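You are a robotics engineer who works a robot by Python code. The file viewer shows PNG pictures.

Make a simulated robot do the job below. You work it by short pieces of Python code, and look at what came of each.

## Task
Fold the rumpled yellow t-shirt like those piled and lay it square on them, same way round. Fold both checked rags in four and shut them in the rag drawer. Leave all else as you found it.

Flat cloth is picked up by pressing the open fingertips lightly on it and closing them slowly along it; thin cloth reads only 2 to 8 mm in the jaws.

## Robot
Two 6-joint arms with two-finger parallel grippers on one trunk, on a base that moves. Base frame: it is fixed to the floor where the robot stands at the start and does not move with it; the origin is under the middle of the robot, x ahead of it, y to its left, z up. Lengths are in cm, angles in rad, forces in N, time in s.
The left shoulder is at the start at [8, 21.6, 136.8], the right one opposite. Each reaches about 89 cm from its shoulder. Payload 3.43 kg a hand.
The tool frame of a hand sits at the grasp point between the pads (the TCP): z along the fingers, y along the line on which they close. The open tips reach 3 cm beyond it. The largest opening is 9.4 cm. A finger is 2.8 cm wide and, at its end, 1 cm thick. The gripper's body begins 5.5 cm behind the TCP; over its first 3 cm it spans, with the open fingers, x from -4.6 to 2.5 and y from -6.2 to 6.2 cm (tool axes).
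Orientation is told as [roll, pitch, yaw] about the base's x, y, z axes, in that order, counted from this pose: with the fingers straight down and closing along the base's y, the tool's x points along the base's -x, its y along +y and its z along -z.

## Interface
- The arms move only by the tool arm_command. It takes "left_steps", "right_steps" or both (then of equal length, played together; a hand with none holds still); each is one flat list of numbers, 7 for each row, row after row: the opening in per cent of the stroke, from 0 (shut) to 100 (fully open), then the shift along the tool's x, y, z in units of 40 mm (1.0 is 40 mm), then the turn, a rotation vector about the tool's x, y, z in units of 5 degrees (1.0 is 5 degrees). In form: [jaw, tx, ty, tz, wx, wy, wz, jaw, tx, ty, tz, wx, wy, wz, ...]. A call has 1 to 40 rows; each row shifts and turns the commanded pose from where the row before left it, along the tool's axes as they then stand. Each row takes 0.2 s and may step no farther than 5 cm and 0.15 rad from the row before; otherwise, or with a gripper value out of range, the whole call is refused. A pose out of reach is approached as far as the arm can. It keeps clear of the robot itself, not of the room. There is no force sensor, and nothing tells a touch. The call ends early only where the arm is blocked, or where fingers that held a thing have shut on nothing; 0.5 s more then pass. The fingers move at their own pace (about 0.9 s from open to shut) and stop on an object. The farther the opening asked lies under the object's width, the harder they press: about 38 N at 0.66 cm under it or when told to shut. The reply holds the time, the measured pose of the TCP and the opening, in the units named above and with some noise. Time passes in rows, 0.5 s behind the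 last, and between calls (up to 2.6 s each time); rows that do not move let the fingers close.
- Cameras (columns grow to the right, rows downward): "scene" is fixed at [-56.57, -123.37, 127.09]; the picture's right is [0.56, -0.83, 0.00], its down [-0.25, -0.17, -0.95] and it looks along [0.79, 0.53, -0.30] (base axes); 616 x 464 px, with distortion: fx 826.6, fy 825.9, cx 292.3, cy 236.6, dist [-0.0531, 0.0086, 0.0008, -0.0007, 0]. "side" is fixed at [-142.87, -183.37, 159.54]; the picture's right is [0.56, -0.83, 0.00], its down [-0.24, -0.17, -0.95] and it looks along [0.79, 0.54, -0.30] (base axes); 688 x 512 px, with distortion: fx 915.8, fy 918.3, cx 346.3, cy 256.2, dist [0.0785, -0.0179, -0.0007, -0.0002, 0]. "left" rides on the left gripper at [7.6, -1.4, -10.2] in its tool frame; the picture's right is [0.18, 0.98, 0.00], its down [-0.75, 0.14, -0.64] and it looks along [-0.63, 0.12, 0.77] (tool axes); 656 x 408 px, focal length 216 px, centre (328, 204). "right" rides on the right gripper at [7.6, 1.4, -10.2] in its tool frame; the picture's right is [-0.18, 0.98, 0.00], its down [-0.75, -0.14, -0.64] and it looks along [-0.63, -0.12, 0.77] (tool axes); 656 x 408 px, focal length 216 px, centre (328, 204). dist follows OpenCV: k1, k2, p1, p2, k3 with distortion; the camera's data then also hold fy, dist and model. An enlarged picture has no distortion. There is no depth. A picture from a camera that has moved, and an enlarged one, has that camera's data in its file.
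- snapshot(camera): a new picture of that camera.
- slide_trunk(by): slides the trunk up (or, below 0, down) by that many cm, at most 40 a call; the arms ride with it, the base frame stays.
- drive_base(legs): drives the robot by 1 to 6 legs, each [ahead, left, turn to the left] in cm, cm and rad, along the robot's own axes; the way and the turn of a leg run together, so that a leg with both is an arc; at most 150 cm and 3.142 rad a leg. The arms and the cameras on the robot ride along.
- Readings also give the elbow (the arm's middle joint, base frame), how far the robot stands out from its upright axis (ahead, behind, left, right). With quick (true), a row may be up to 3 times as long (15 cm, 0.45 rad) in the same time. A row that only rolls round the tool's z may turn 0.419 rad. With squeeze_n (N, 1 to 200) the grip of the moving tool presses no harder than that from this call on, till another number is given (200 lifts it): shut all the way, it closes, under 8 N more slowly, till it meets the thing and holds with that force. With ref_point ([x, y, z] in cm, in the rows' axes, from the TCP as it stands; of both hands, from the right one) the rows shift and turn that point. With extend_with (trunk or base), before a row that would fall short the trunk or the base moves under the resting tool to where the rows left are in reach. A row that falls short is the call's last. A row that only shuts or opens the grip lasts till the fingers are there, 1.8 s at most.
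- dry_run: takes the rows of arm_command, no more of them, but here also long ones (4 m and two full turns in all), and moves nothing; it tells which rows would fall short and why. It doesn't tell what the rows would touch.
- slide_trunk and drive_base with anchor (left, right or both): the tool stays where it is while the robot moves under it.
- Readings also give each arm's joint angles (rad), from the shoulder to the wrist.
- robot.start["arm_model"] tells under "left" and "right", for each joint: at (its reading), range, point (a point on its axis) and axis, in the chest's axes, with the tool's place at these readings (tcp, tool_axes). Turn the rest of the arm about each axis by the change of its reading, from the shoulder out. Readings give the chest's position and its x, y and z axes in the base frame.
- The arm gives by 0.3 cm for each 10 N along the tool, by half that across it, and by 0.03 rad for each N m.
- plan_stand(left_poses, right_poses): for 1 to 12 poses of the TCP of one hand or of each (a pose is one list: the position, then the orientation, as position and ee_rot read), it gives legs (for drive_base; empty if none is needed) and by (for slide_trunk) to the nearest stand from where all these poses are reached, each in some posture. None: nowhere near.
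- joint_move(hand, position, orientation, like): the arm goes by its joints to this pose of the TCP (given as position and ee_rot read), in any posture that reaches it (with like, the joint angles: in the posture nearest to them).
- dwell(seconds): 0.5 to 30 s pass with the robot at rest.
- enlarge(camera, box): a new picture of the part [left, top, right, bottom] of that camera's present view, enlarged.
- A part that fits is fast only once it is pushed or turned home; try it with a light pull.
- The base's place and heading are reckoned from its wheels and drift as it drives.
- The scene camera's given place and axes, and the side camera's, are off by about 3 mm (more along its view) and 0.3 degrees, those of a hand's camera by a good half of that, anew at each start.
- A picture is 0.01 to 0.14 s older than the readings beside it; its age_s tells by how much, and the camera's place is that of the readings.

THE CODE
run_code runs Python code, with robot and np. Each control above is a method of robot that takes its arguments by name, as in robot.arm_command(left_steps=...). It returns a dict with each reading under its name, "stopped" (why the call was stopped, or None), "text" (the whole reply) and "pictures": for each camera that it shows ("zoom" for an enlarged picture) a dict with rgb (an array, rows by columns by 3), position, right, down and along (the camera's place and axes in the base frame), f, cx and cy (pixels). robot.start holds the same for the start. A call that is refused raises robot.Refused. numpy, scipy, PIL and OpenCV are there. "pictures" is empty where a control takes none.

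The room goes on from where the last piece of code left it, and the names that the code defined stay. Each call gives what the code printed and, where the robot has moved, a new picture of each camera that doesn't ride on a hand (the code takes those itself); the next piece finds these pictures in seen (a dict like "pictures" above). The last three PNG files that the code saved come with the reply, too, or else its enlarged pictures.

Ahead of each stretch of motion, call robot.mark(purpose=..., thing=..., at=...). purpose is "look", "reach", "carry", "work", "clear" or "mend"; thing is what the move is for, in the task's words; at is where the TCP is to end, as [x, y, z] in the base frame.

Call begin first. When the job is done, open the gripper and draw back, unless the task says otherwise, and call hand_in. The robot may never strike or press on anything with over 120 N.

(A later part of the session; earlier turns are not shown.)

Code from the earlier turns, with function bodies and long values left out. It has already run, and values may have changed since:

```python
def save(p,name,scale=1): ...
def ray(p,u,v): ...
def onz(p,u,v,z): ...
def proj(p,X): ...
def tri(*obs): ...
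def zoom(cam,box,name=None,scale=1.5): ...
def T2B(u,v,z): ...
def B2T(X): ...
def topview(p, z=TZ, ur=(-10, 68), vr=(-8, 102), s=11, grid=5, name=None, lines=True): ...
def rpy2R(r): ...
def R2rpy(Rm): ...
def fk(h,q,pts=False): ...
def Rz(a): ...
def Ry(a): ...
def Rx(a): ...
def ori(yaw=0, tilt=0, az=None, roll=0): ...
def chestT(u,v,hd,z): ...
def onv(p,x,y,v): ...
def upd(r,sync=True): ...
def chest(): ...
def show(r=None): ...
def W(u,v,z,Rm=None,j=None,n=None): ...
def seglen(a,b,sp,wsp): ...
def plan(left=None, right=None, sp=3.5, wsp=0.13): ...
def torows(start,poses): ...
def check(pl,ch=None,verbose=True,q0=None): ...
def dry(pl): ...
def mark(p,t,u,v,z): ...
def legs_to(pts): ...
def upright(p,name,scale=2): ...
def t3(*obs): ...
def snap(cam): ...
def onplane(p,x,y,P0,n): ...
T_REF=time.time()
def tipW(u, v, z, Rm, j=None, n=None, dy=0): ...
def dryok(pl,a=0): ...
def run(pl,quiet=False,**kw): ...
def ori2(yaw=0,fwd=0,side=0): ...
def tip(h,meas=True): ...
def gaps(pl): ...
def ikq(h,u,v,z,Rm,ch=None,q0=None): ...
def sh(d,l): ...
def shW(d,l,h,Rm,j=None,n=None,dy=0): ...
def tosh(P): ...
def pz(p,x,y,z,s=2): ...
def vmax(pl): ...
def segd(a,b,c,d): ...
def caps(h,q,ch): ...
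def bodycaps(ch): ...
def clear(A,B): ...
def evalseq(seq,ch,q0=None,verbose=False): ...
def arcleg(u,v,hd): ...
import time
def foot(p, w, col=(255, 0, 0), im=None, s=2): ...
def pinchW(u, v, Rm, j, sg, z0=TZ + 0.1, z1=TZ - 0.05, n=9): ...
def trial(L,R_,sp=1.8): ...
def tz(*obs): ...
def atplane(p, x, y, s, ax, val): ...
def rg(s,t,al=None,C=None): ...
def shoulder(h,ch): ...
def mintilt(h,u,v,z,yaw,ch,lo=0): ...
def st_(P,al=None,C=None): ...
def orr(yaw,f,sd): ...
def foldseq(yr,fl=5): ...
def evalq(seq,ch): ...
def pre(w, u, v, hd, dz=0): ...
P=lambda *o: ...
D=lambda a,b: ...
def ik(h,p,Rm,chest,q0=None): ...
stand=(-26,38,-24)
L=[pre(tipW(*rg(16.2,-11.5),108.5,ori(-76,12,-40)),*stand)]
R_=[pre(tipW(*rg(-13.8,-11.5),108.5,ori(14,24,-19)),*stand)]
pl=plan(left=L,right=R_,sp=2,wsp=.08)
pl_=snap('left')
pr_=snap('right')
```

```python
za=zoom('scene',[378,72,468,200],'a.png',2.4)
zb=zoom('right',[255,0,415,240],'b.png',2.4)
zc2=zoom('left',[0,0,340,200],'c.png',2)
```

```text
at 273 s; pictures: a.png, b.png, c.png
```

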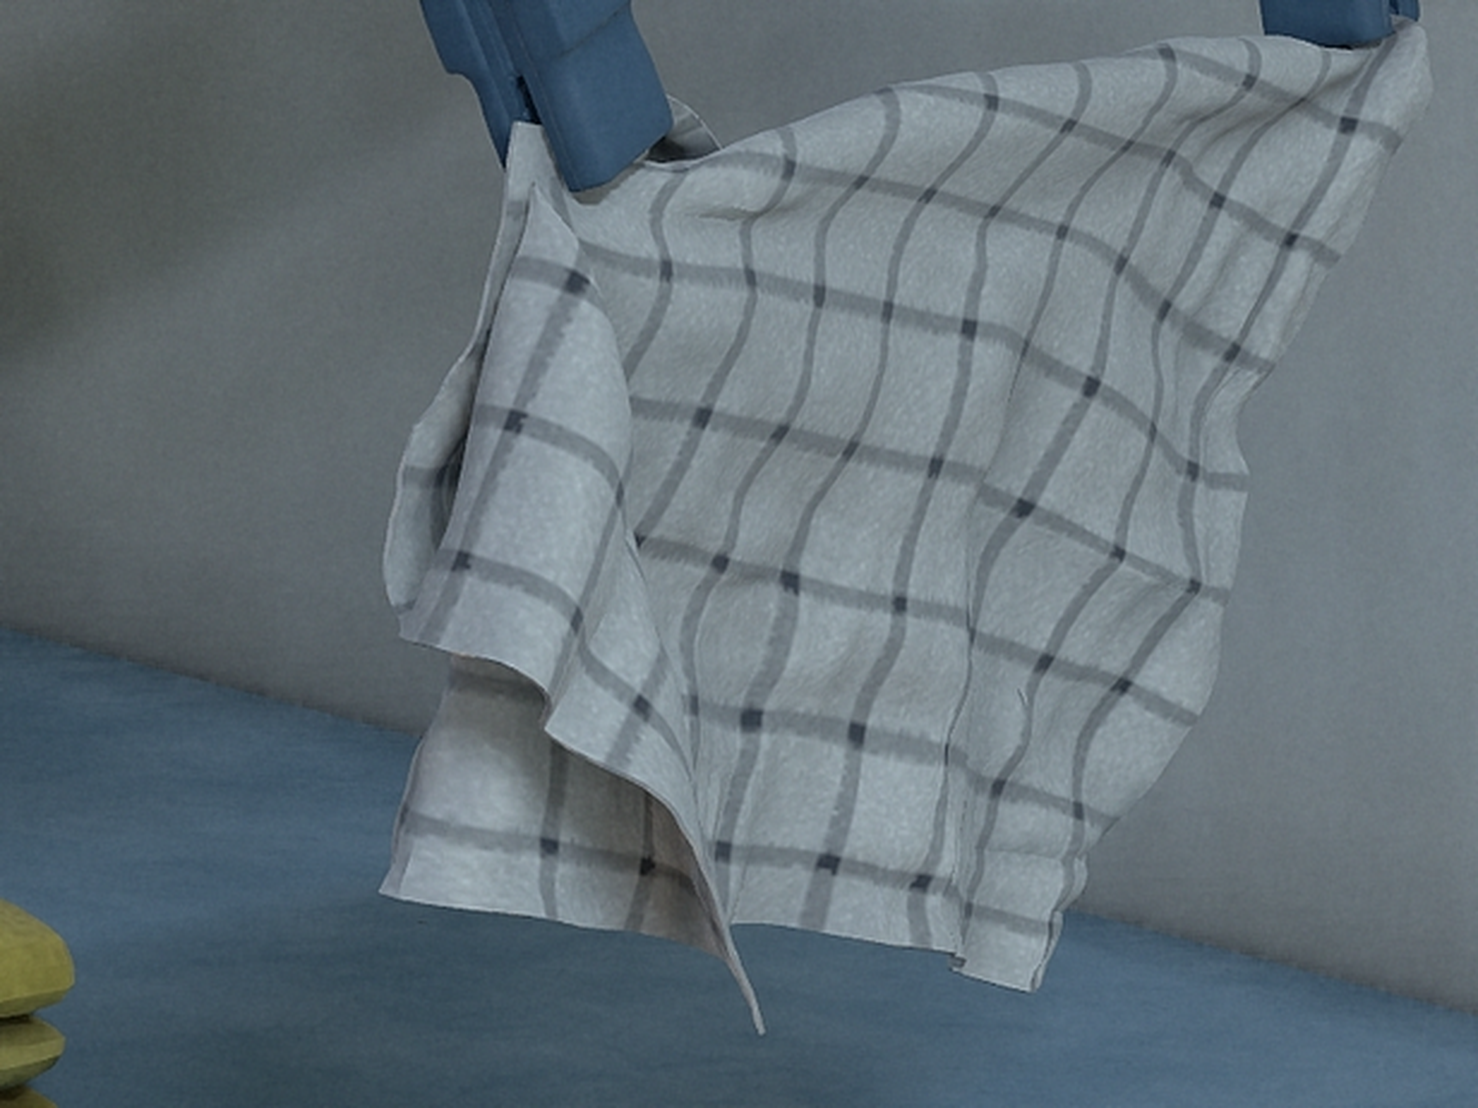

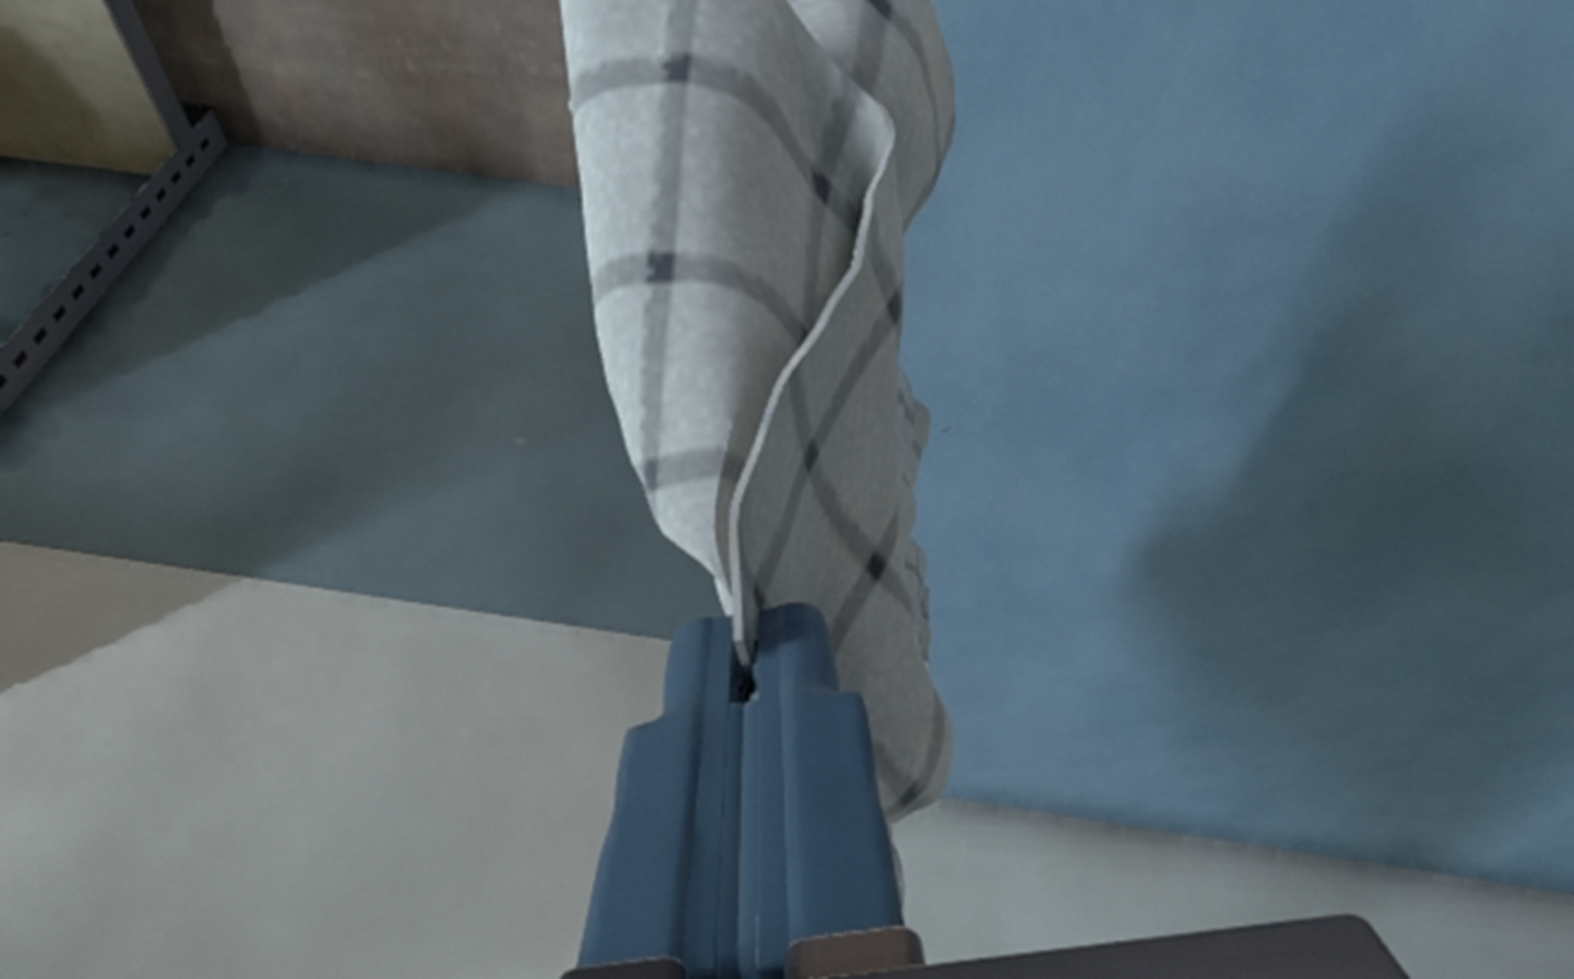

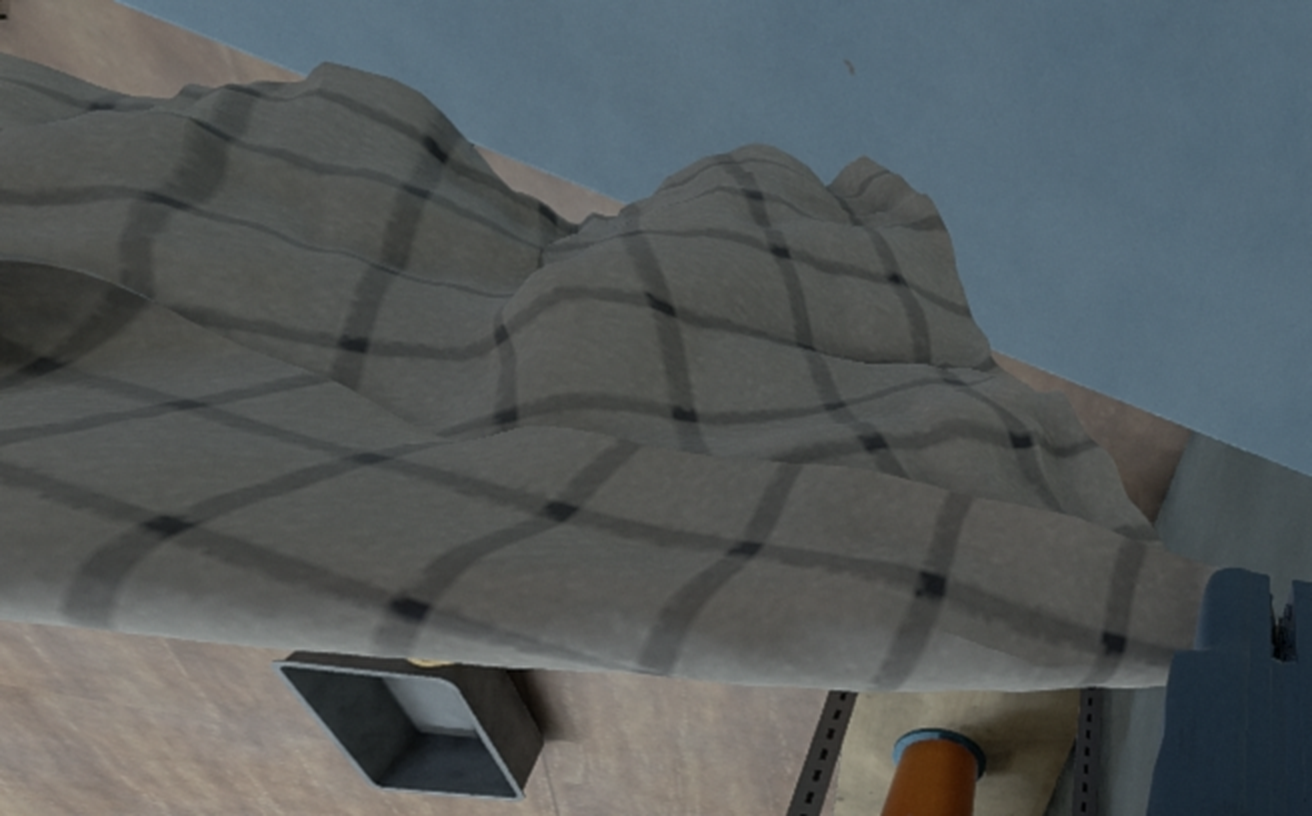

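```python
mark('mend','white checked rag',10,2.5,111)
RR=ori(14,26,-19)
pl=plan(right=[dict(p=None,R=None,j=0,n=3),tipW(*rg(-16.5,-11.7),108.3,RR,j=0,n=6)])
if check(pl): run(pl,squeeze_n=3)
print(st_(tip('left')),st_(tip('right')))
za=zoom('scene',[350,60,530,210],'a.png',2.2)
zb=zoom('right',[255,0,415,240],'b.png',1.6)
```

```text
right 9 rows; bad [] .. [] maxjump 0.01 qmin [-0.15  0.03  2.23 -0.03 -1.92 -0.56] qmax [-0.11  0.11  2.31 -0.01 -1.88 -0.53] elbow zmin 110.0 umin -23.0
right off cmd by [0.35 0.23 0.03]
left uvz [ 41.78  10.53 111.48] rpy [  6.7  -9.4 -76.7] w 0.24 q [-0.28  0.96  0.    0.83  0.   -1.58 -0.63] elbow [ 14.  34. 128.]
right uvz [  9.93   2.82 111.03] rpy [-15.2 -21.9  17. ] w 0.28 q [-0.12  0.03  0.    2.31 -0.02 -1.87 -0.55] elbow [-23.  13. 110.]
t 275.3 stopped None base [-25.9  37.8] -23.8 chest z 146.24
[ 15.9 -11.6] [-16.1 -11.6]
at 276 s; pictures: scene, side, a.png, b.png
```

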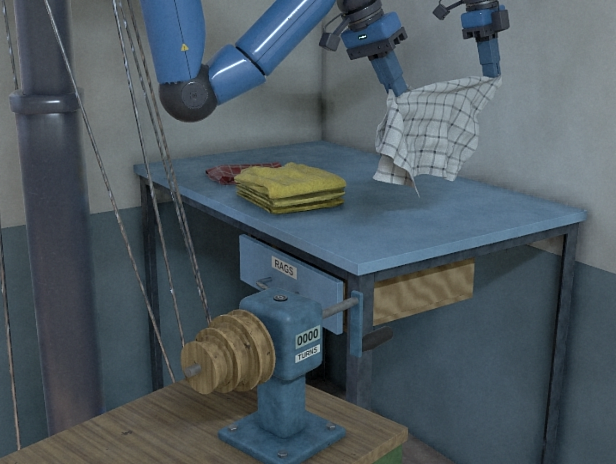

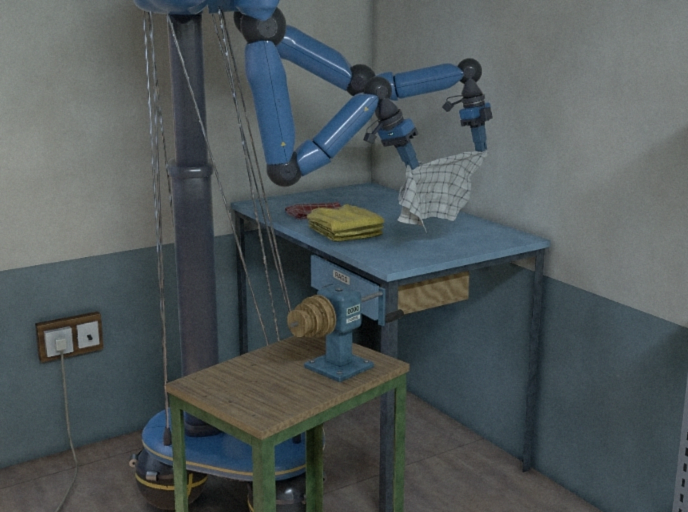

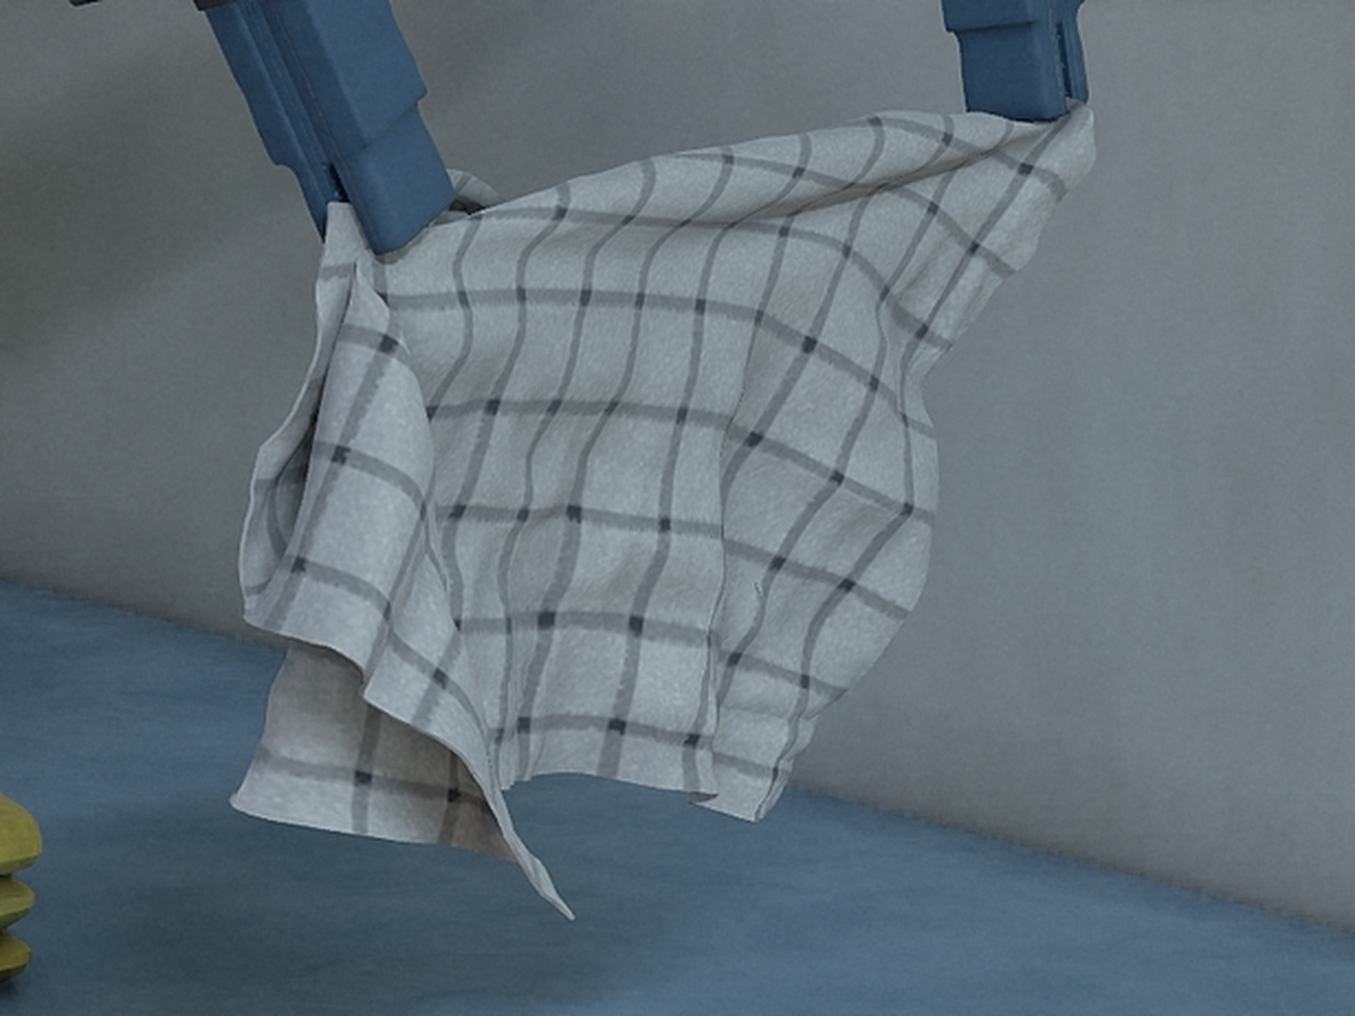

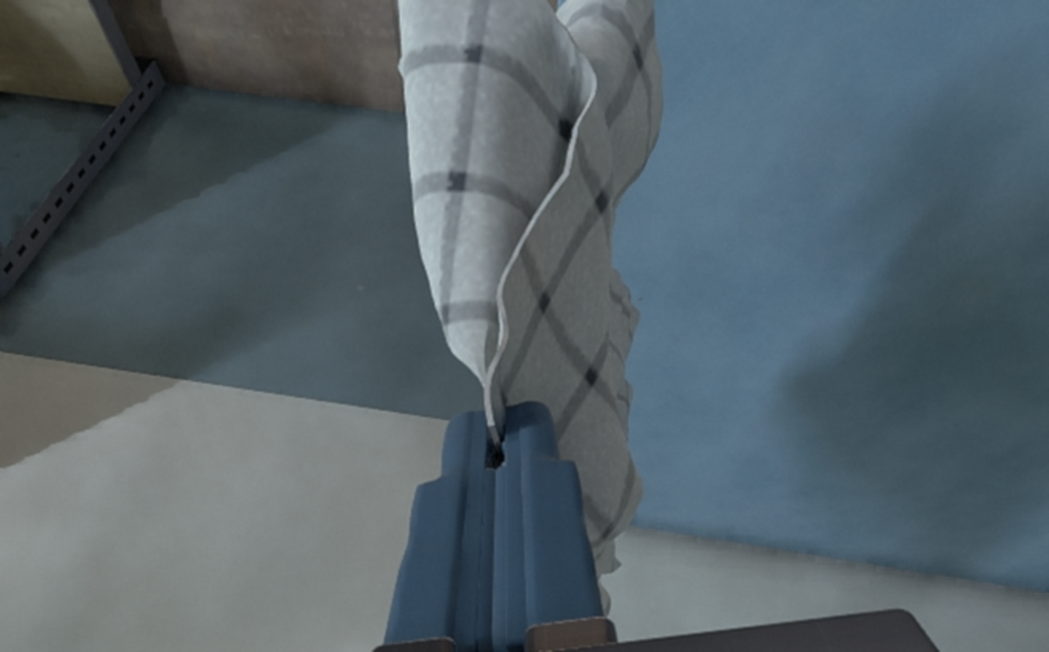

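```python
pl=plan(right=[dict(p=None,R=None,j=0,n=4),tipW(*rg(-17.3,-11.7),108.3,RR,j=0,n=3)])
if check(pl): run(pl,squeeze_n=1)
print(st_(tip('left')),st_(tip('right')))
za=zoom('scene',[350,60,530,210],'a.png',2.2)
zb=zoom('right',[290,90,380,200],'b.png',1.6)
```

```text
right 7 rows; bad [] .. [] maxjump 0.01 qmin [-0.1   0.01  2.31 -0.01 -1.88 -0.57] qmax [-0.09  0.02  2.33 -0.   -1.88 -0.56] elbow zmin 110.0 umin -24.0
left uvz [ 41.99  10.61 111.52] rpy [  7.1  -9.5 -76.5] w 0.22 q [-0.28  0.96  0.    0.83 -0.   -1.58 -0.63] elbow [ 14.  34. 128.]
right uvz [  8.99   2.51 111.  ] rpy [-14.8 -21.5  16.7] w 0.22 q [-0.1   0.01  0.    2.33 -0.   -1.89 -0.57] elbow [-24.  14. 110.]
t 278.0 stopped None base [-25.9  37.8] -23.8 chest z 146.24
[ 16.2 -11.5] [-17.1 -11.6]
at 279 s; pictures: scene, side, a.png, b.png
```

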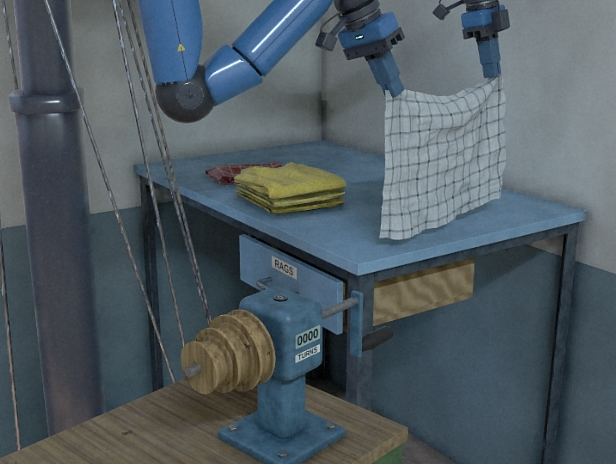

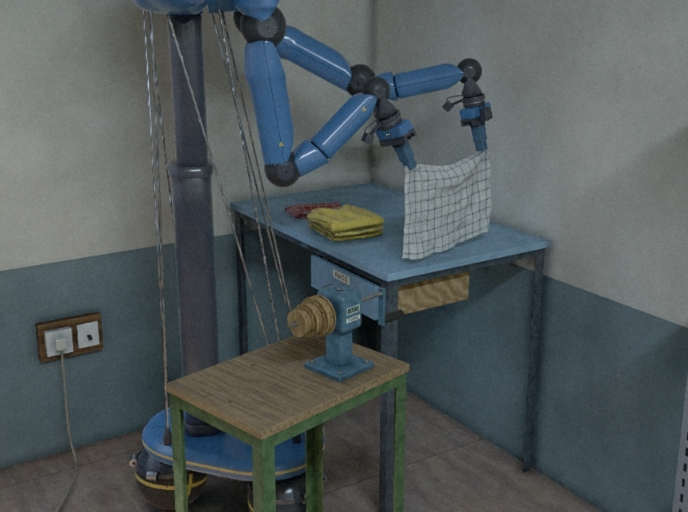

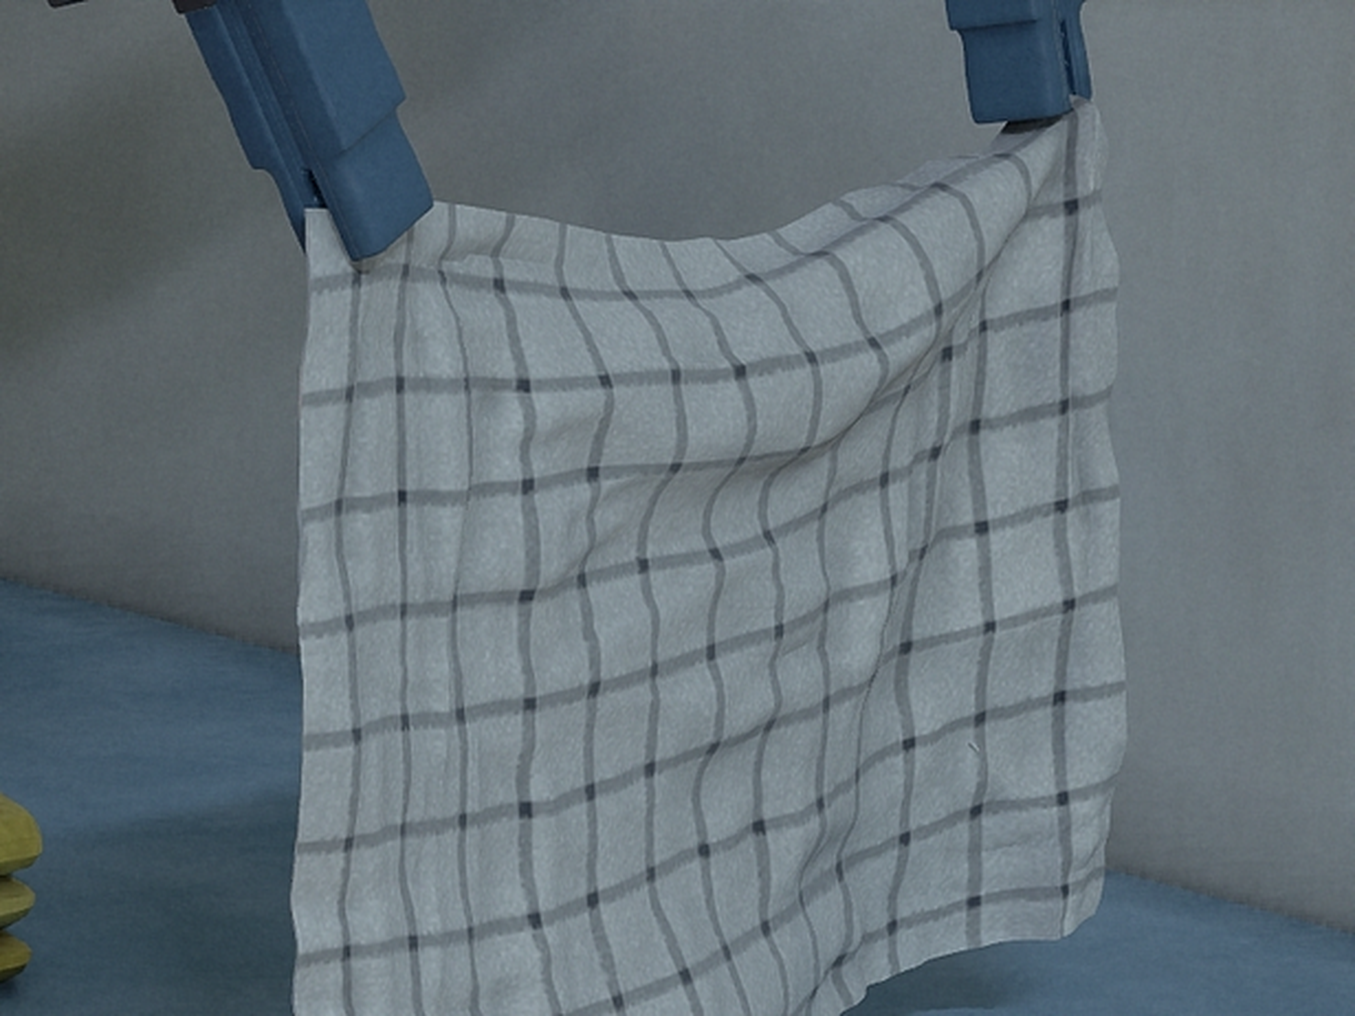

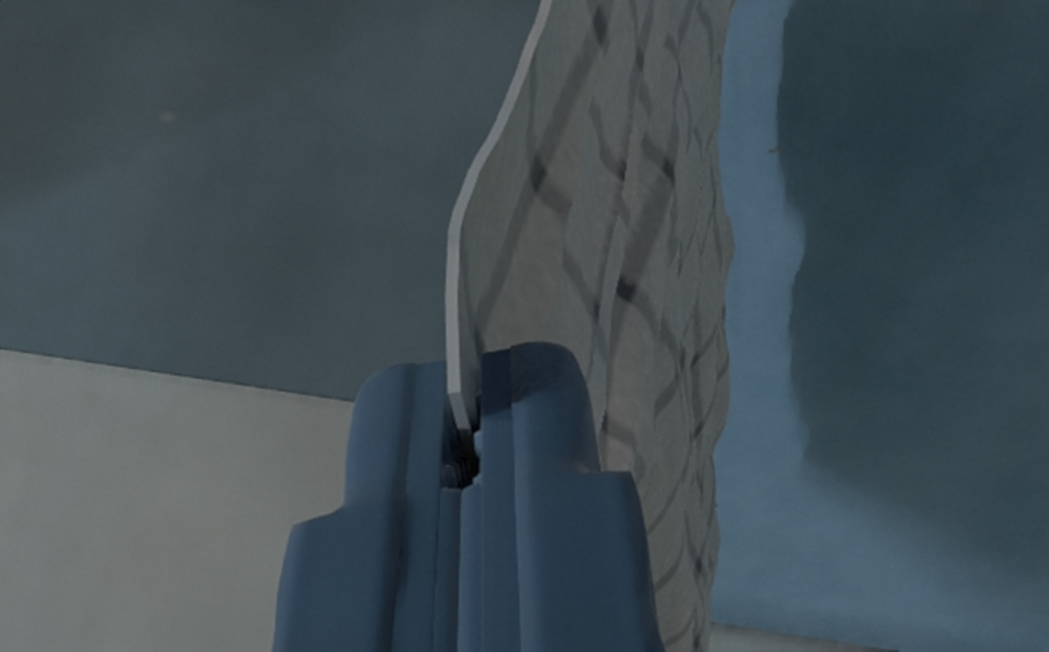

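```python
mark('work','white checked rag',27,6,111)
pl=plan(right=[dict(p=None,R=None,j=0,n=2)])
run(pl,quiet=True,squeeze_n=200)
pl=plan(left=[tipW(*rg(18.8,-11.5),108.2,ori(-76,16,-40),n=3)])
if check(pl): run(pl)
print(st_(tip('left')),st_(tip('right')))
za=zoom('scene',[340,60,540,260],'a.png',2.2)
pl_=snap('left');save(pl_,'b.png',1.5)
```

```text
left 3 rows; bad [] .. [] maxjump 0.03 qmin [-0.27  0.95  0.82  0.   -1.55 -0.66] qmax [-0.25  0.96  0.82  0.01 -1.49 -0.64] elbow zmin 128.0 umin 15.0
left uvz [ 44.36  11.5  111.01] rpy [  9.  -12.9 -77.1] w 0.24 q [-0.24  0.95  0.    0.82  0.02 -1.49 -0.67] elbow [ 15.  35. 128.]
right uvz [  9.18   2.62 111.  ] rpy [-14.8 -22.   17. ] w 0.18 q [-0.1   0.01  0.    2.33  0.   -1.88 -0.56] elbow [-24.  14. 110.]
t 281.7 stopped None base [-25.9  37.8] -23.8 chest z 146.24
[ 18.8 -11.4] [-16.9 -11.6]
at 283 s; pictures: scene, side, a.png, b.png
```

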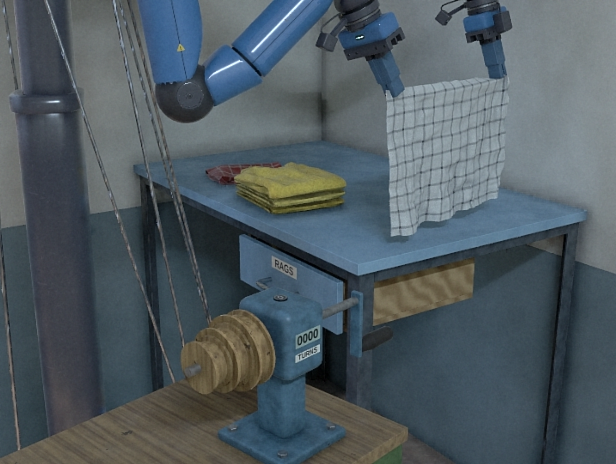

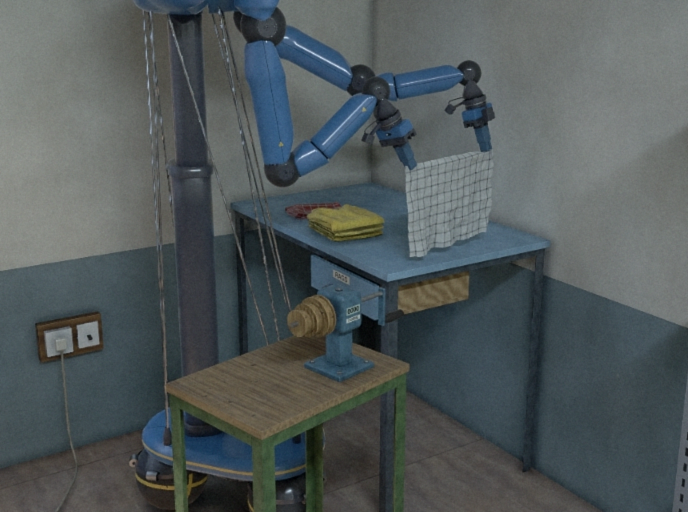

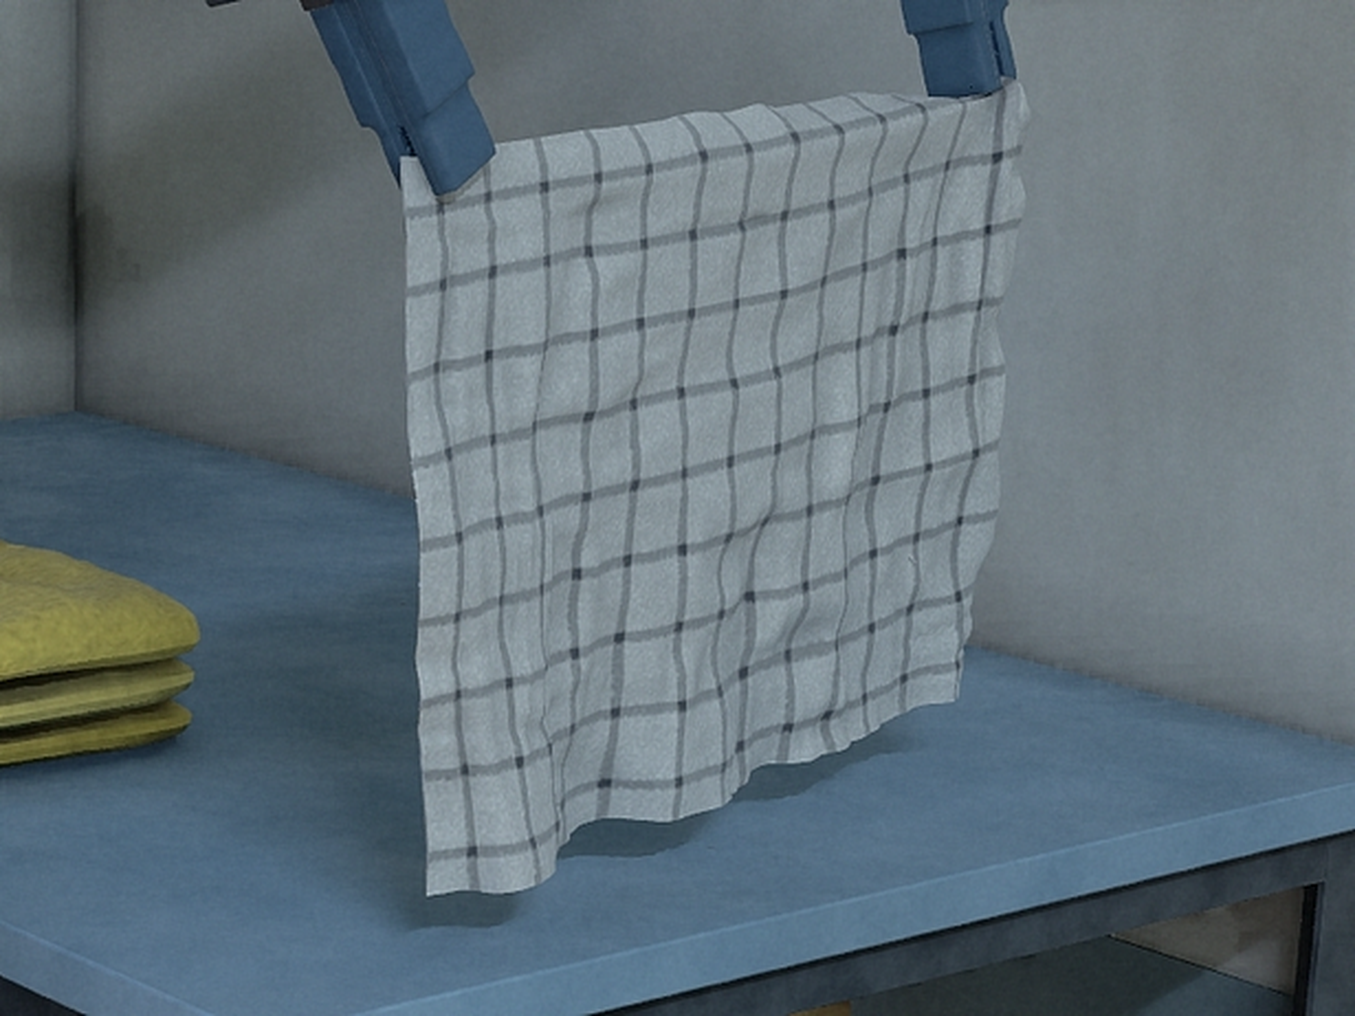

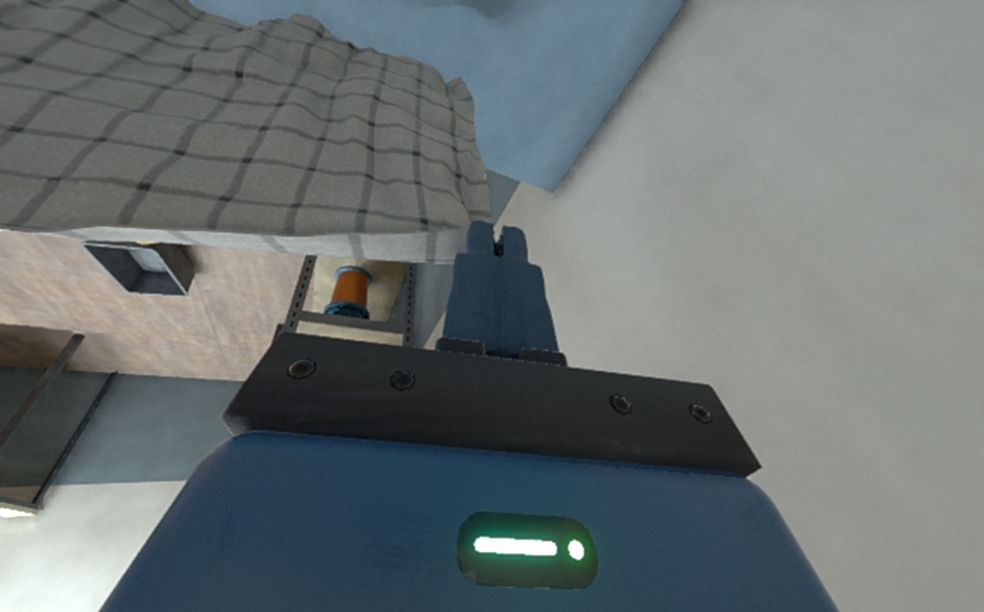

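```python
mark('work','white checked rag',22,28,98)
path=[(-7,103.2,-55,8,20,0),(-1,98.6,-28,4,12,-.2),(5,96.3,-5,2,8,-.4),(11,95.8,14,2,8,-.5)]
L=[tipW(*rg(18.6+ds*.3,t),z,ori(yl,tl,-33)) for t,z,yl,tl,tr,ds in path]
R_=[tipW(*rg(-16.9+ds*1.3,t),z,ori(14,tr,0)) for t,z,yl,tl,tr,ds in path]
pl=plan(left=L,right=R_,sp=2.0,wsp=.14)
print(gaps(pl))
if check(pl) and run(pl,quiet=True):
    upd(robot.slide_trunk(by=-7));show()
pl_=snap('left');pr_=snap('right')
save(pr_,'a.png',1.5);save(pl_,'b.png',1.5)
za=zoom('scene',[290,110,510,260],'c.png',2.2)
```

```text
[36.  35.8 35.7 35.5 35.6 35.6 35.7 35.7 35.8 35.8 35.9 35.9 35.9 35.9
 36.  36. ]
left 16 rows; bad [] .. [] maxjump 0.1 qmin [-0.24  0.51  0.74 -0.01 -1.74 -0.58] qmax [ 0.01  0.94  1.26  0.01 -1.5   0.66] elbow zmin 117.0 umin 9.0
right 16 rows; bad [] .. [] maxjump 0.05 qmin [-0.73 -0.12  2.1  -0.04 -1.88 -0.55] qmax [-0.1  -0.01  2.31  0.1  -1.85  0.05] elbow zmin 110.0 umin -28.0
right off cmd by [0.25 0.29 0.12]
left uvz [39.17 32.79 91.66] rpy [-1.7 -0.7 13.8] w 0.22 q [ 0.01  0.52  0.    1.25  0.02 -1.74  0.65] elbow [  9.  46. 110.]
right uvz [ 4.22 24.1  91.85] rpy [-1.9 -8.1 14.4] w 0.18 q [-0.73 -0.11  0.    2.1  -0.04 -1.84  0.05] elbow [-28.  15. 103.]
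t 288.1 stopped None base [-25.9  37.8] -23.8 chest z 139.26
at 288 s; pictures: scene, side, a.png, b.png, c.png
```

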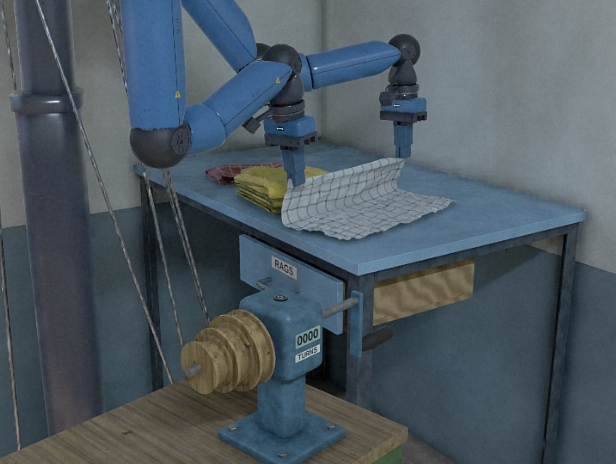

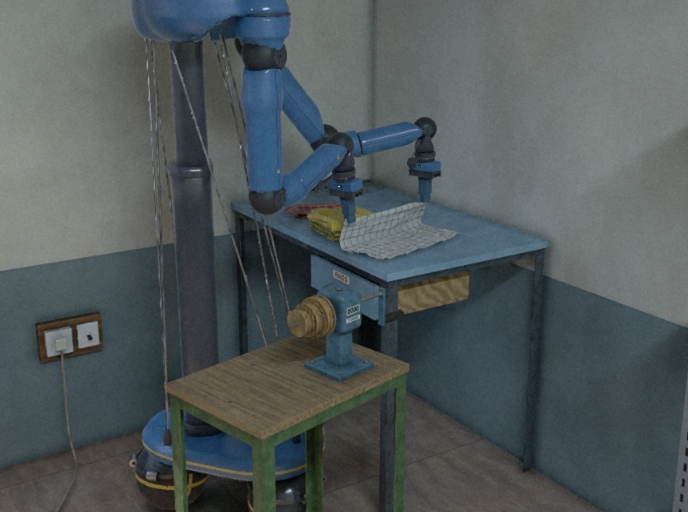

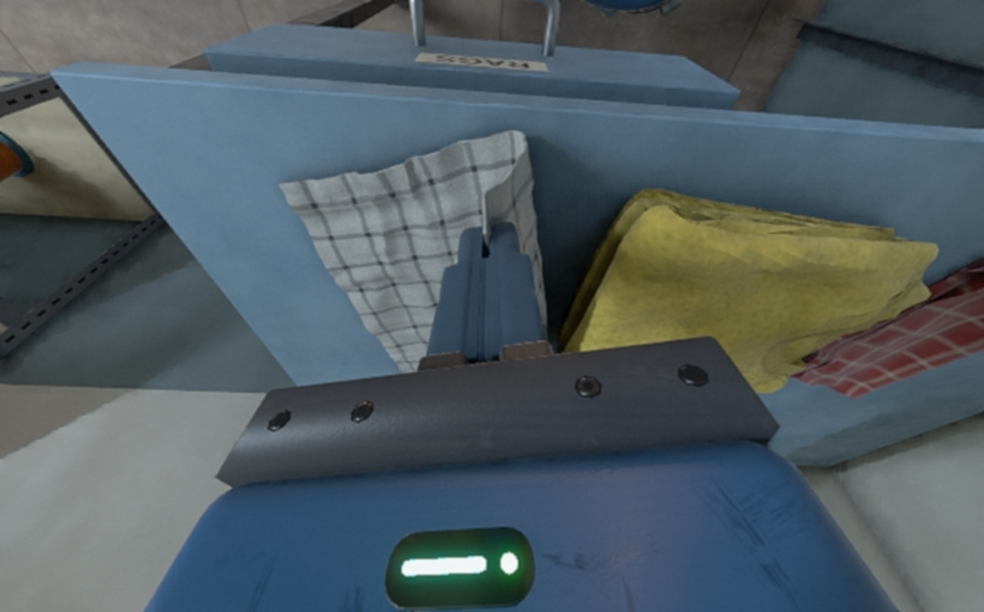

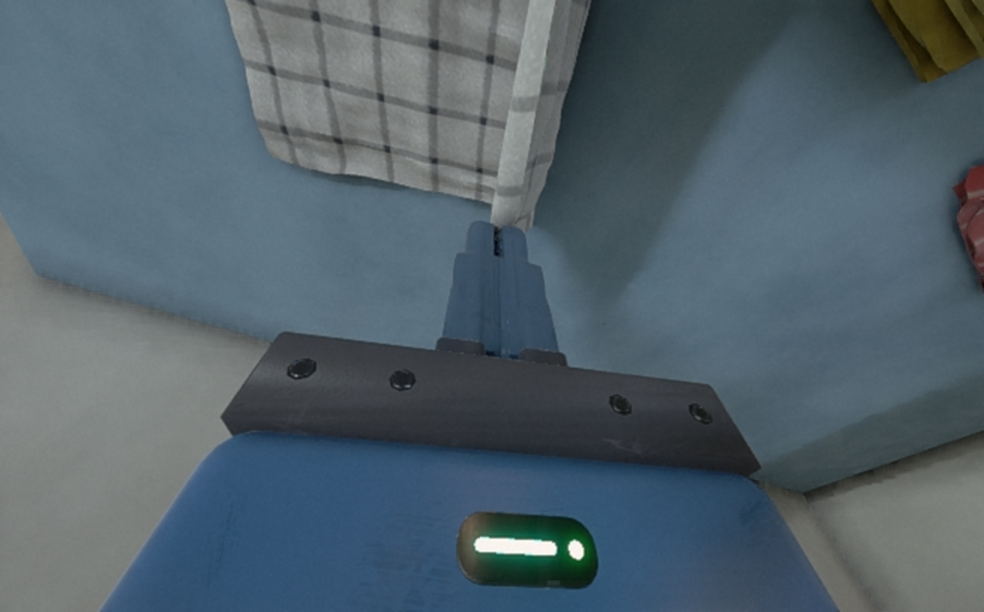

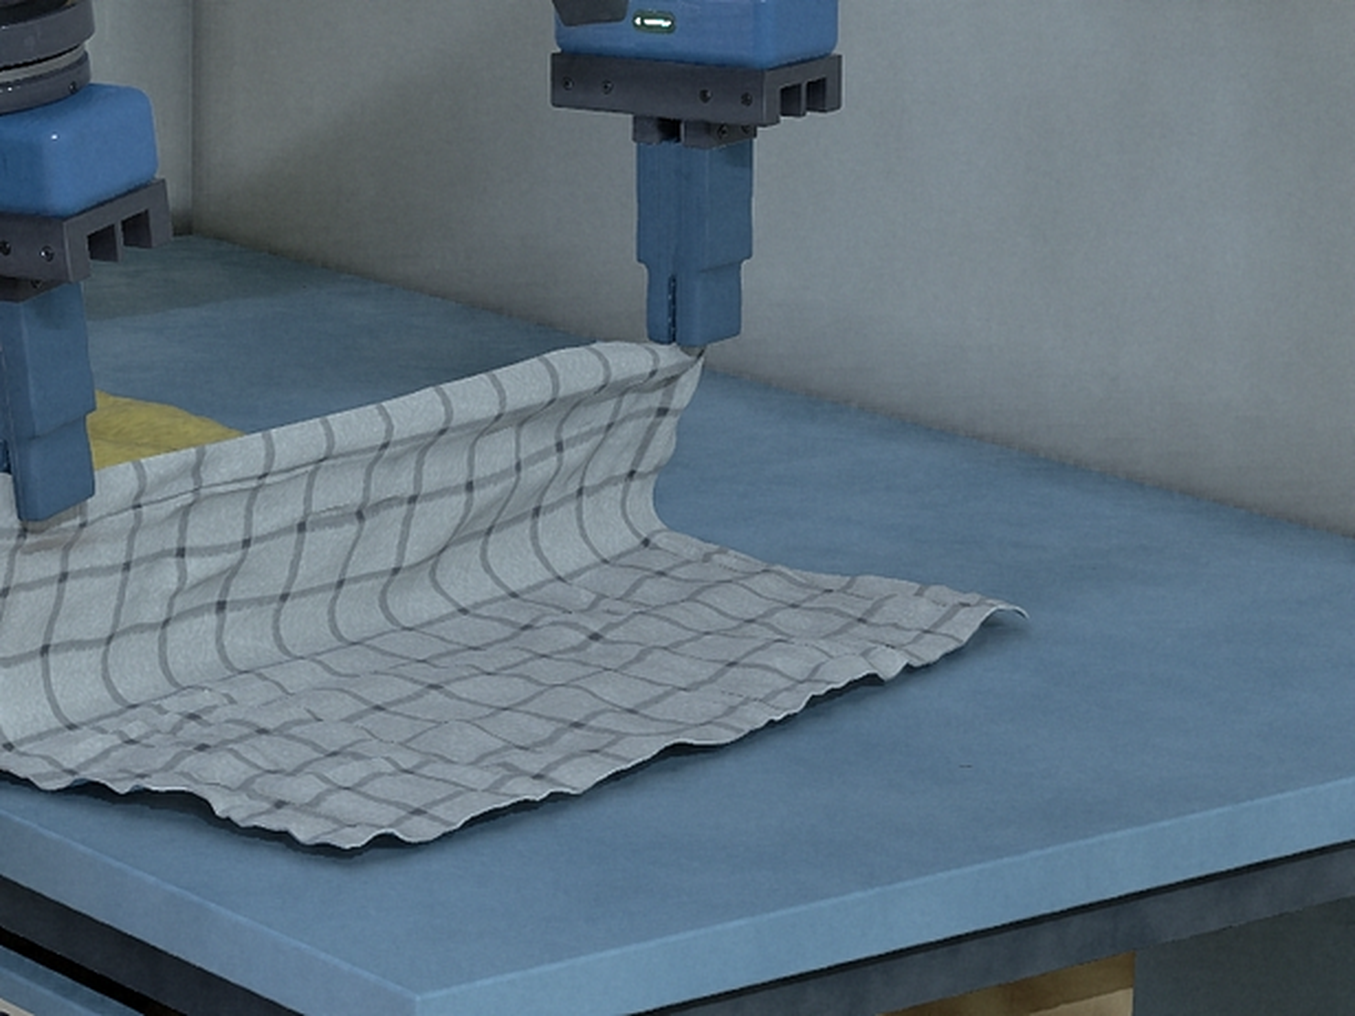

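```python
c1=pz(pr_,279,184,80.4,1.5);c2=pz(pl_,270,155,80.5,1.5)
print(c1,c2,st_(c1),st_(c2),tz((pr_,279,184,1.5),(za,347,848,2.2)),tz((pl_,270,155,1.5),(za,1028,617,2.2)))
print('near side',st_(pz(pr_,440,150,80.4,1.5)),'far side',st_(pz(pl_,435,190,80.4,1.5)),'free edge',st_(pz(pr_,360,305,80.4,1.5)),st_(pz(pl_,228,5,80.4,1.5)))
hz1=zoom('right',[120,0,520,90],'a.png',2)
zb=zoom('left',[270,0,420,190],'b.png',1.6)
print(st_(tip('left')),st_(tip('right')))
```

```text
[ 6.7  9.9 80.4] [43.4 19.1 80.5] [-18.6  -3.2] [19.2 -3.1] (array([ 6.04, 10.42, 80.7 ]), array([0.5, 0.5])) (array([43.2 , 19.2 , 80.31]), array([0.28, 0.28]))
near side [-18.8   8.1] far side [19.4  7.3] free edge [-6.3 -3.7] [12.1 -3.4]
[18.5 11.1] [-17.2  11.1]
at 288 s; pictures: a.png, b.png
```

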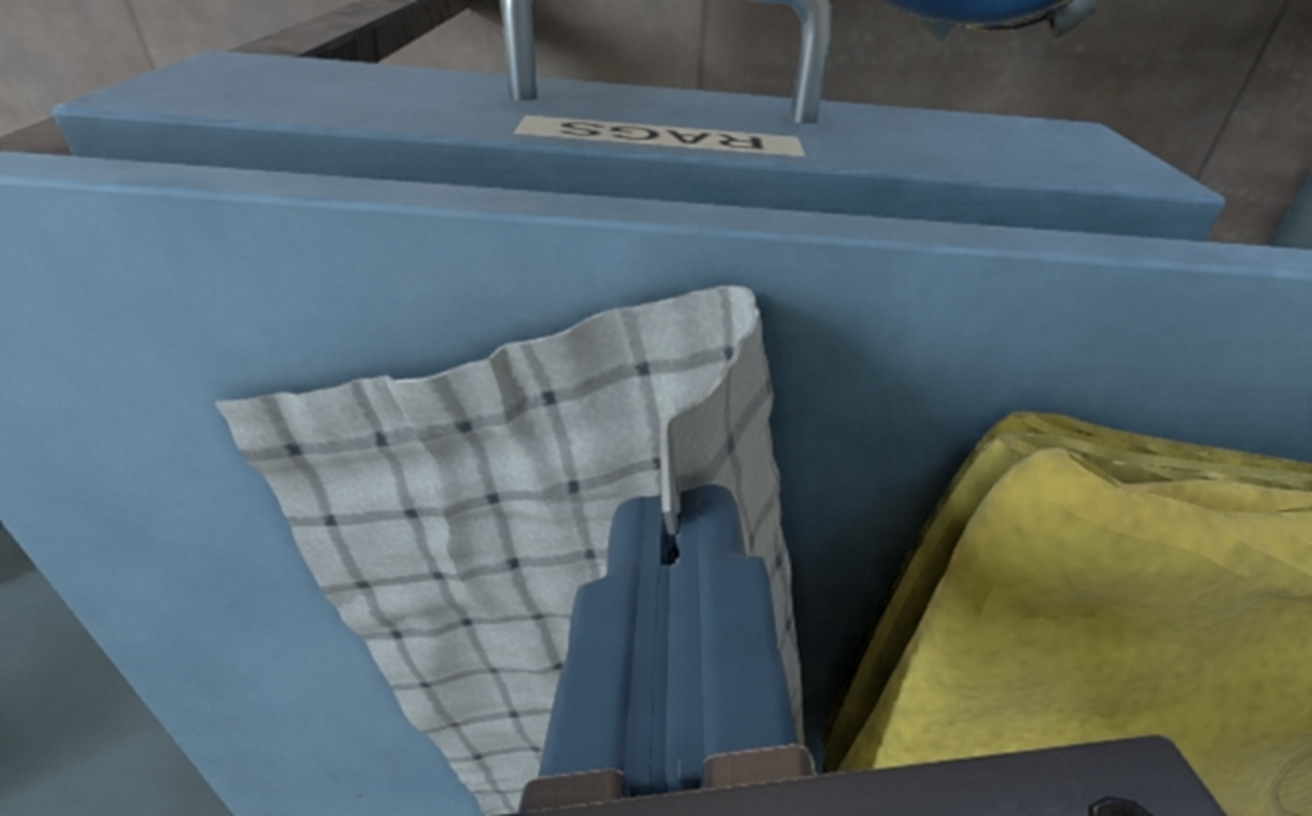

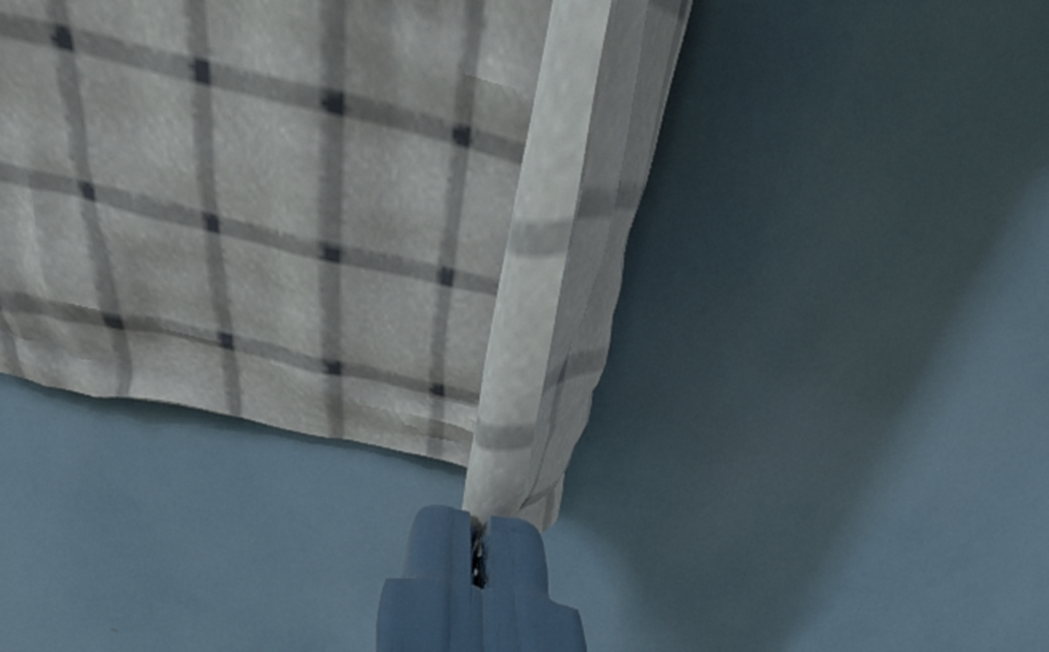

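```python
mark('work','white checked rag',24.7,16,84.3)
path=[(7,89,40,3,3),(2.5,86.8,68,8,0),(-.8,83,94,13,0)]
L=[tipW(*rg(18.3-.2*i,t-.15*i),z,ori(yl,tl,-25)) for i,(t,z,yl,tl,tr) in enumerate(path)]
R_=[tipW(*rg(-17.0,t),z,orr(0,tr,4+3*i)) for i,(t,z,yl,tl,tr) in enumerate(path)]
pl=plan(left=L,right=R_,sp=2.0,wsp=.14)
print(gaps(pl))
if check(pl): run(pl)
pl_=snap('left');pr_=snap('right')
save(pr_,'a.png',1.5);save(pl_,'b.png',1.5)
za=zoom('scene',[290,140,490,260],'c.png',2.1)
```

```text
[35.5 35.5 35.4 35.3 35.2 35.2 35.1 35.1 35.  35.  34.9 34.9]
left 12 rows; bad [] .. [] maxjump 0.14 qmin [-0.17  0.53  0.82 -0.04 -1.72  0.78] qmax [-0.    0.65  1.23  0.01 -1.25  2.24] elbow zmin 110.0 umin 10.0
right 12 rows; bad [] .. [] maxjump 0.06 qmin [-0.68 -0.1   1.75 -0.01 -1.94 -0.37] qmax [-0.25  0.03  2.08  0.17 -1.85  0.01] elbow zmin 103.0 umin -27.0
left uvz [41.04 21.08 85.8 ] rpy [-11.6   5.9  93.3] w 0.28 q [-0.17  0.66  0.    0.81 -0.04 -1.24  2.24] elbow [ 11.  40. 113.]
right uvz [ 7.81 12.02 85.93] rpy [ 9.5 -0.2 13.5] w 0.18 q [-0.25  0.03  0.    1.76  0.16 -1.84 -0.36] elbow [-23.  14. 103.]
t 291.0 stopped None base [-25.9  37.8] -23.8 chest z 139.27
at 291 s; pictures: scene, side, a.png, b.png, c.png
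```

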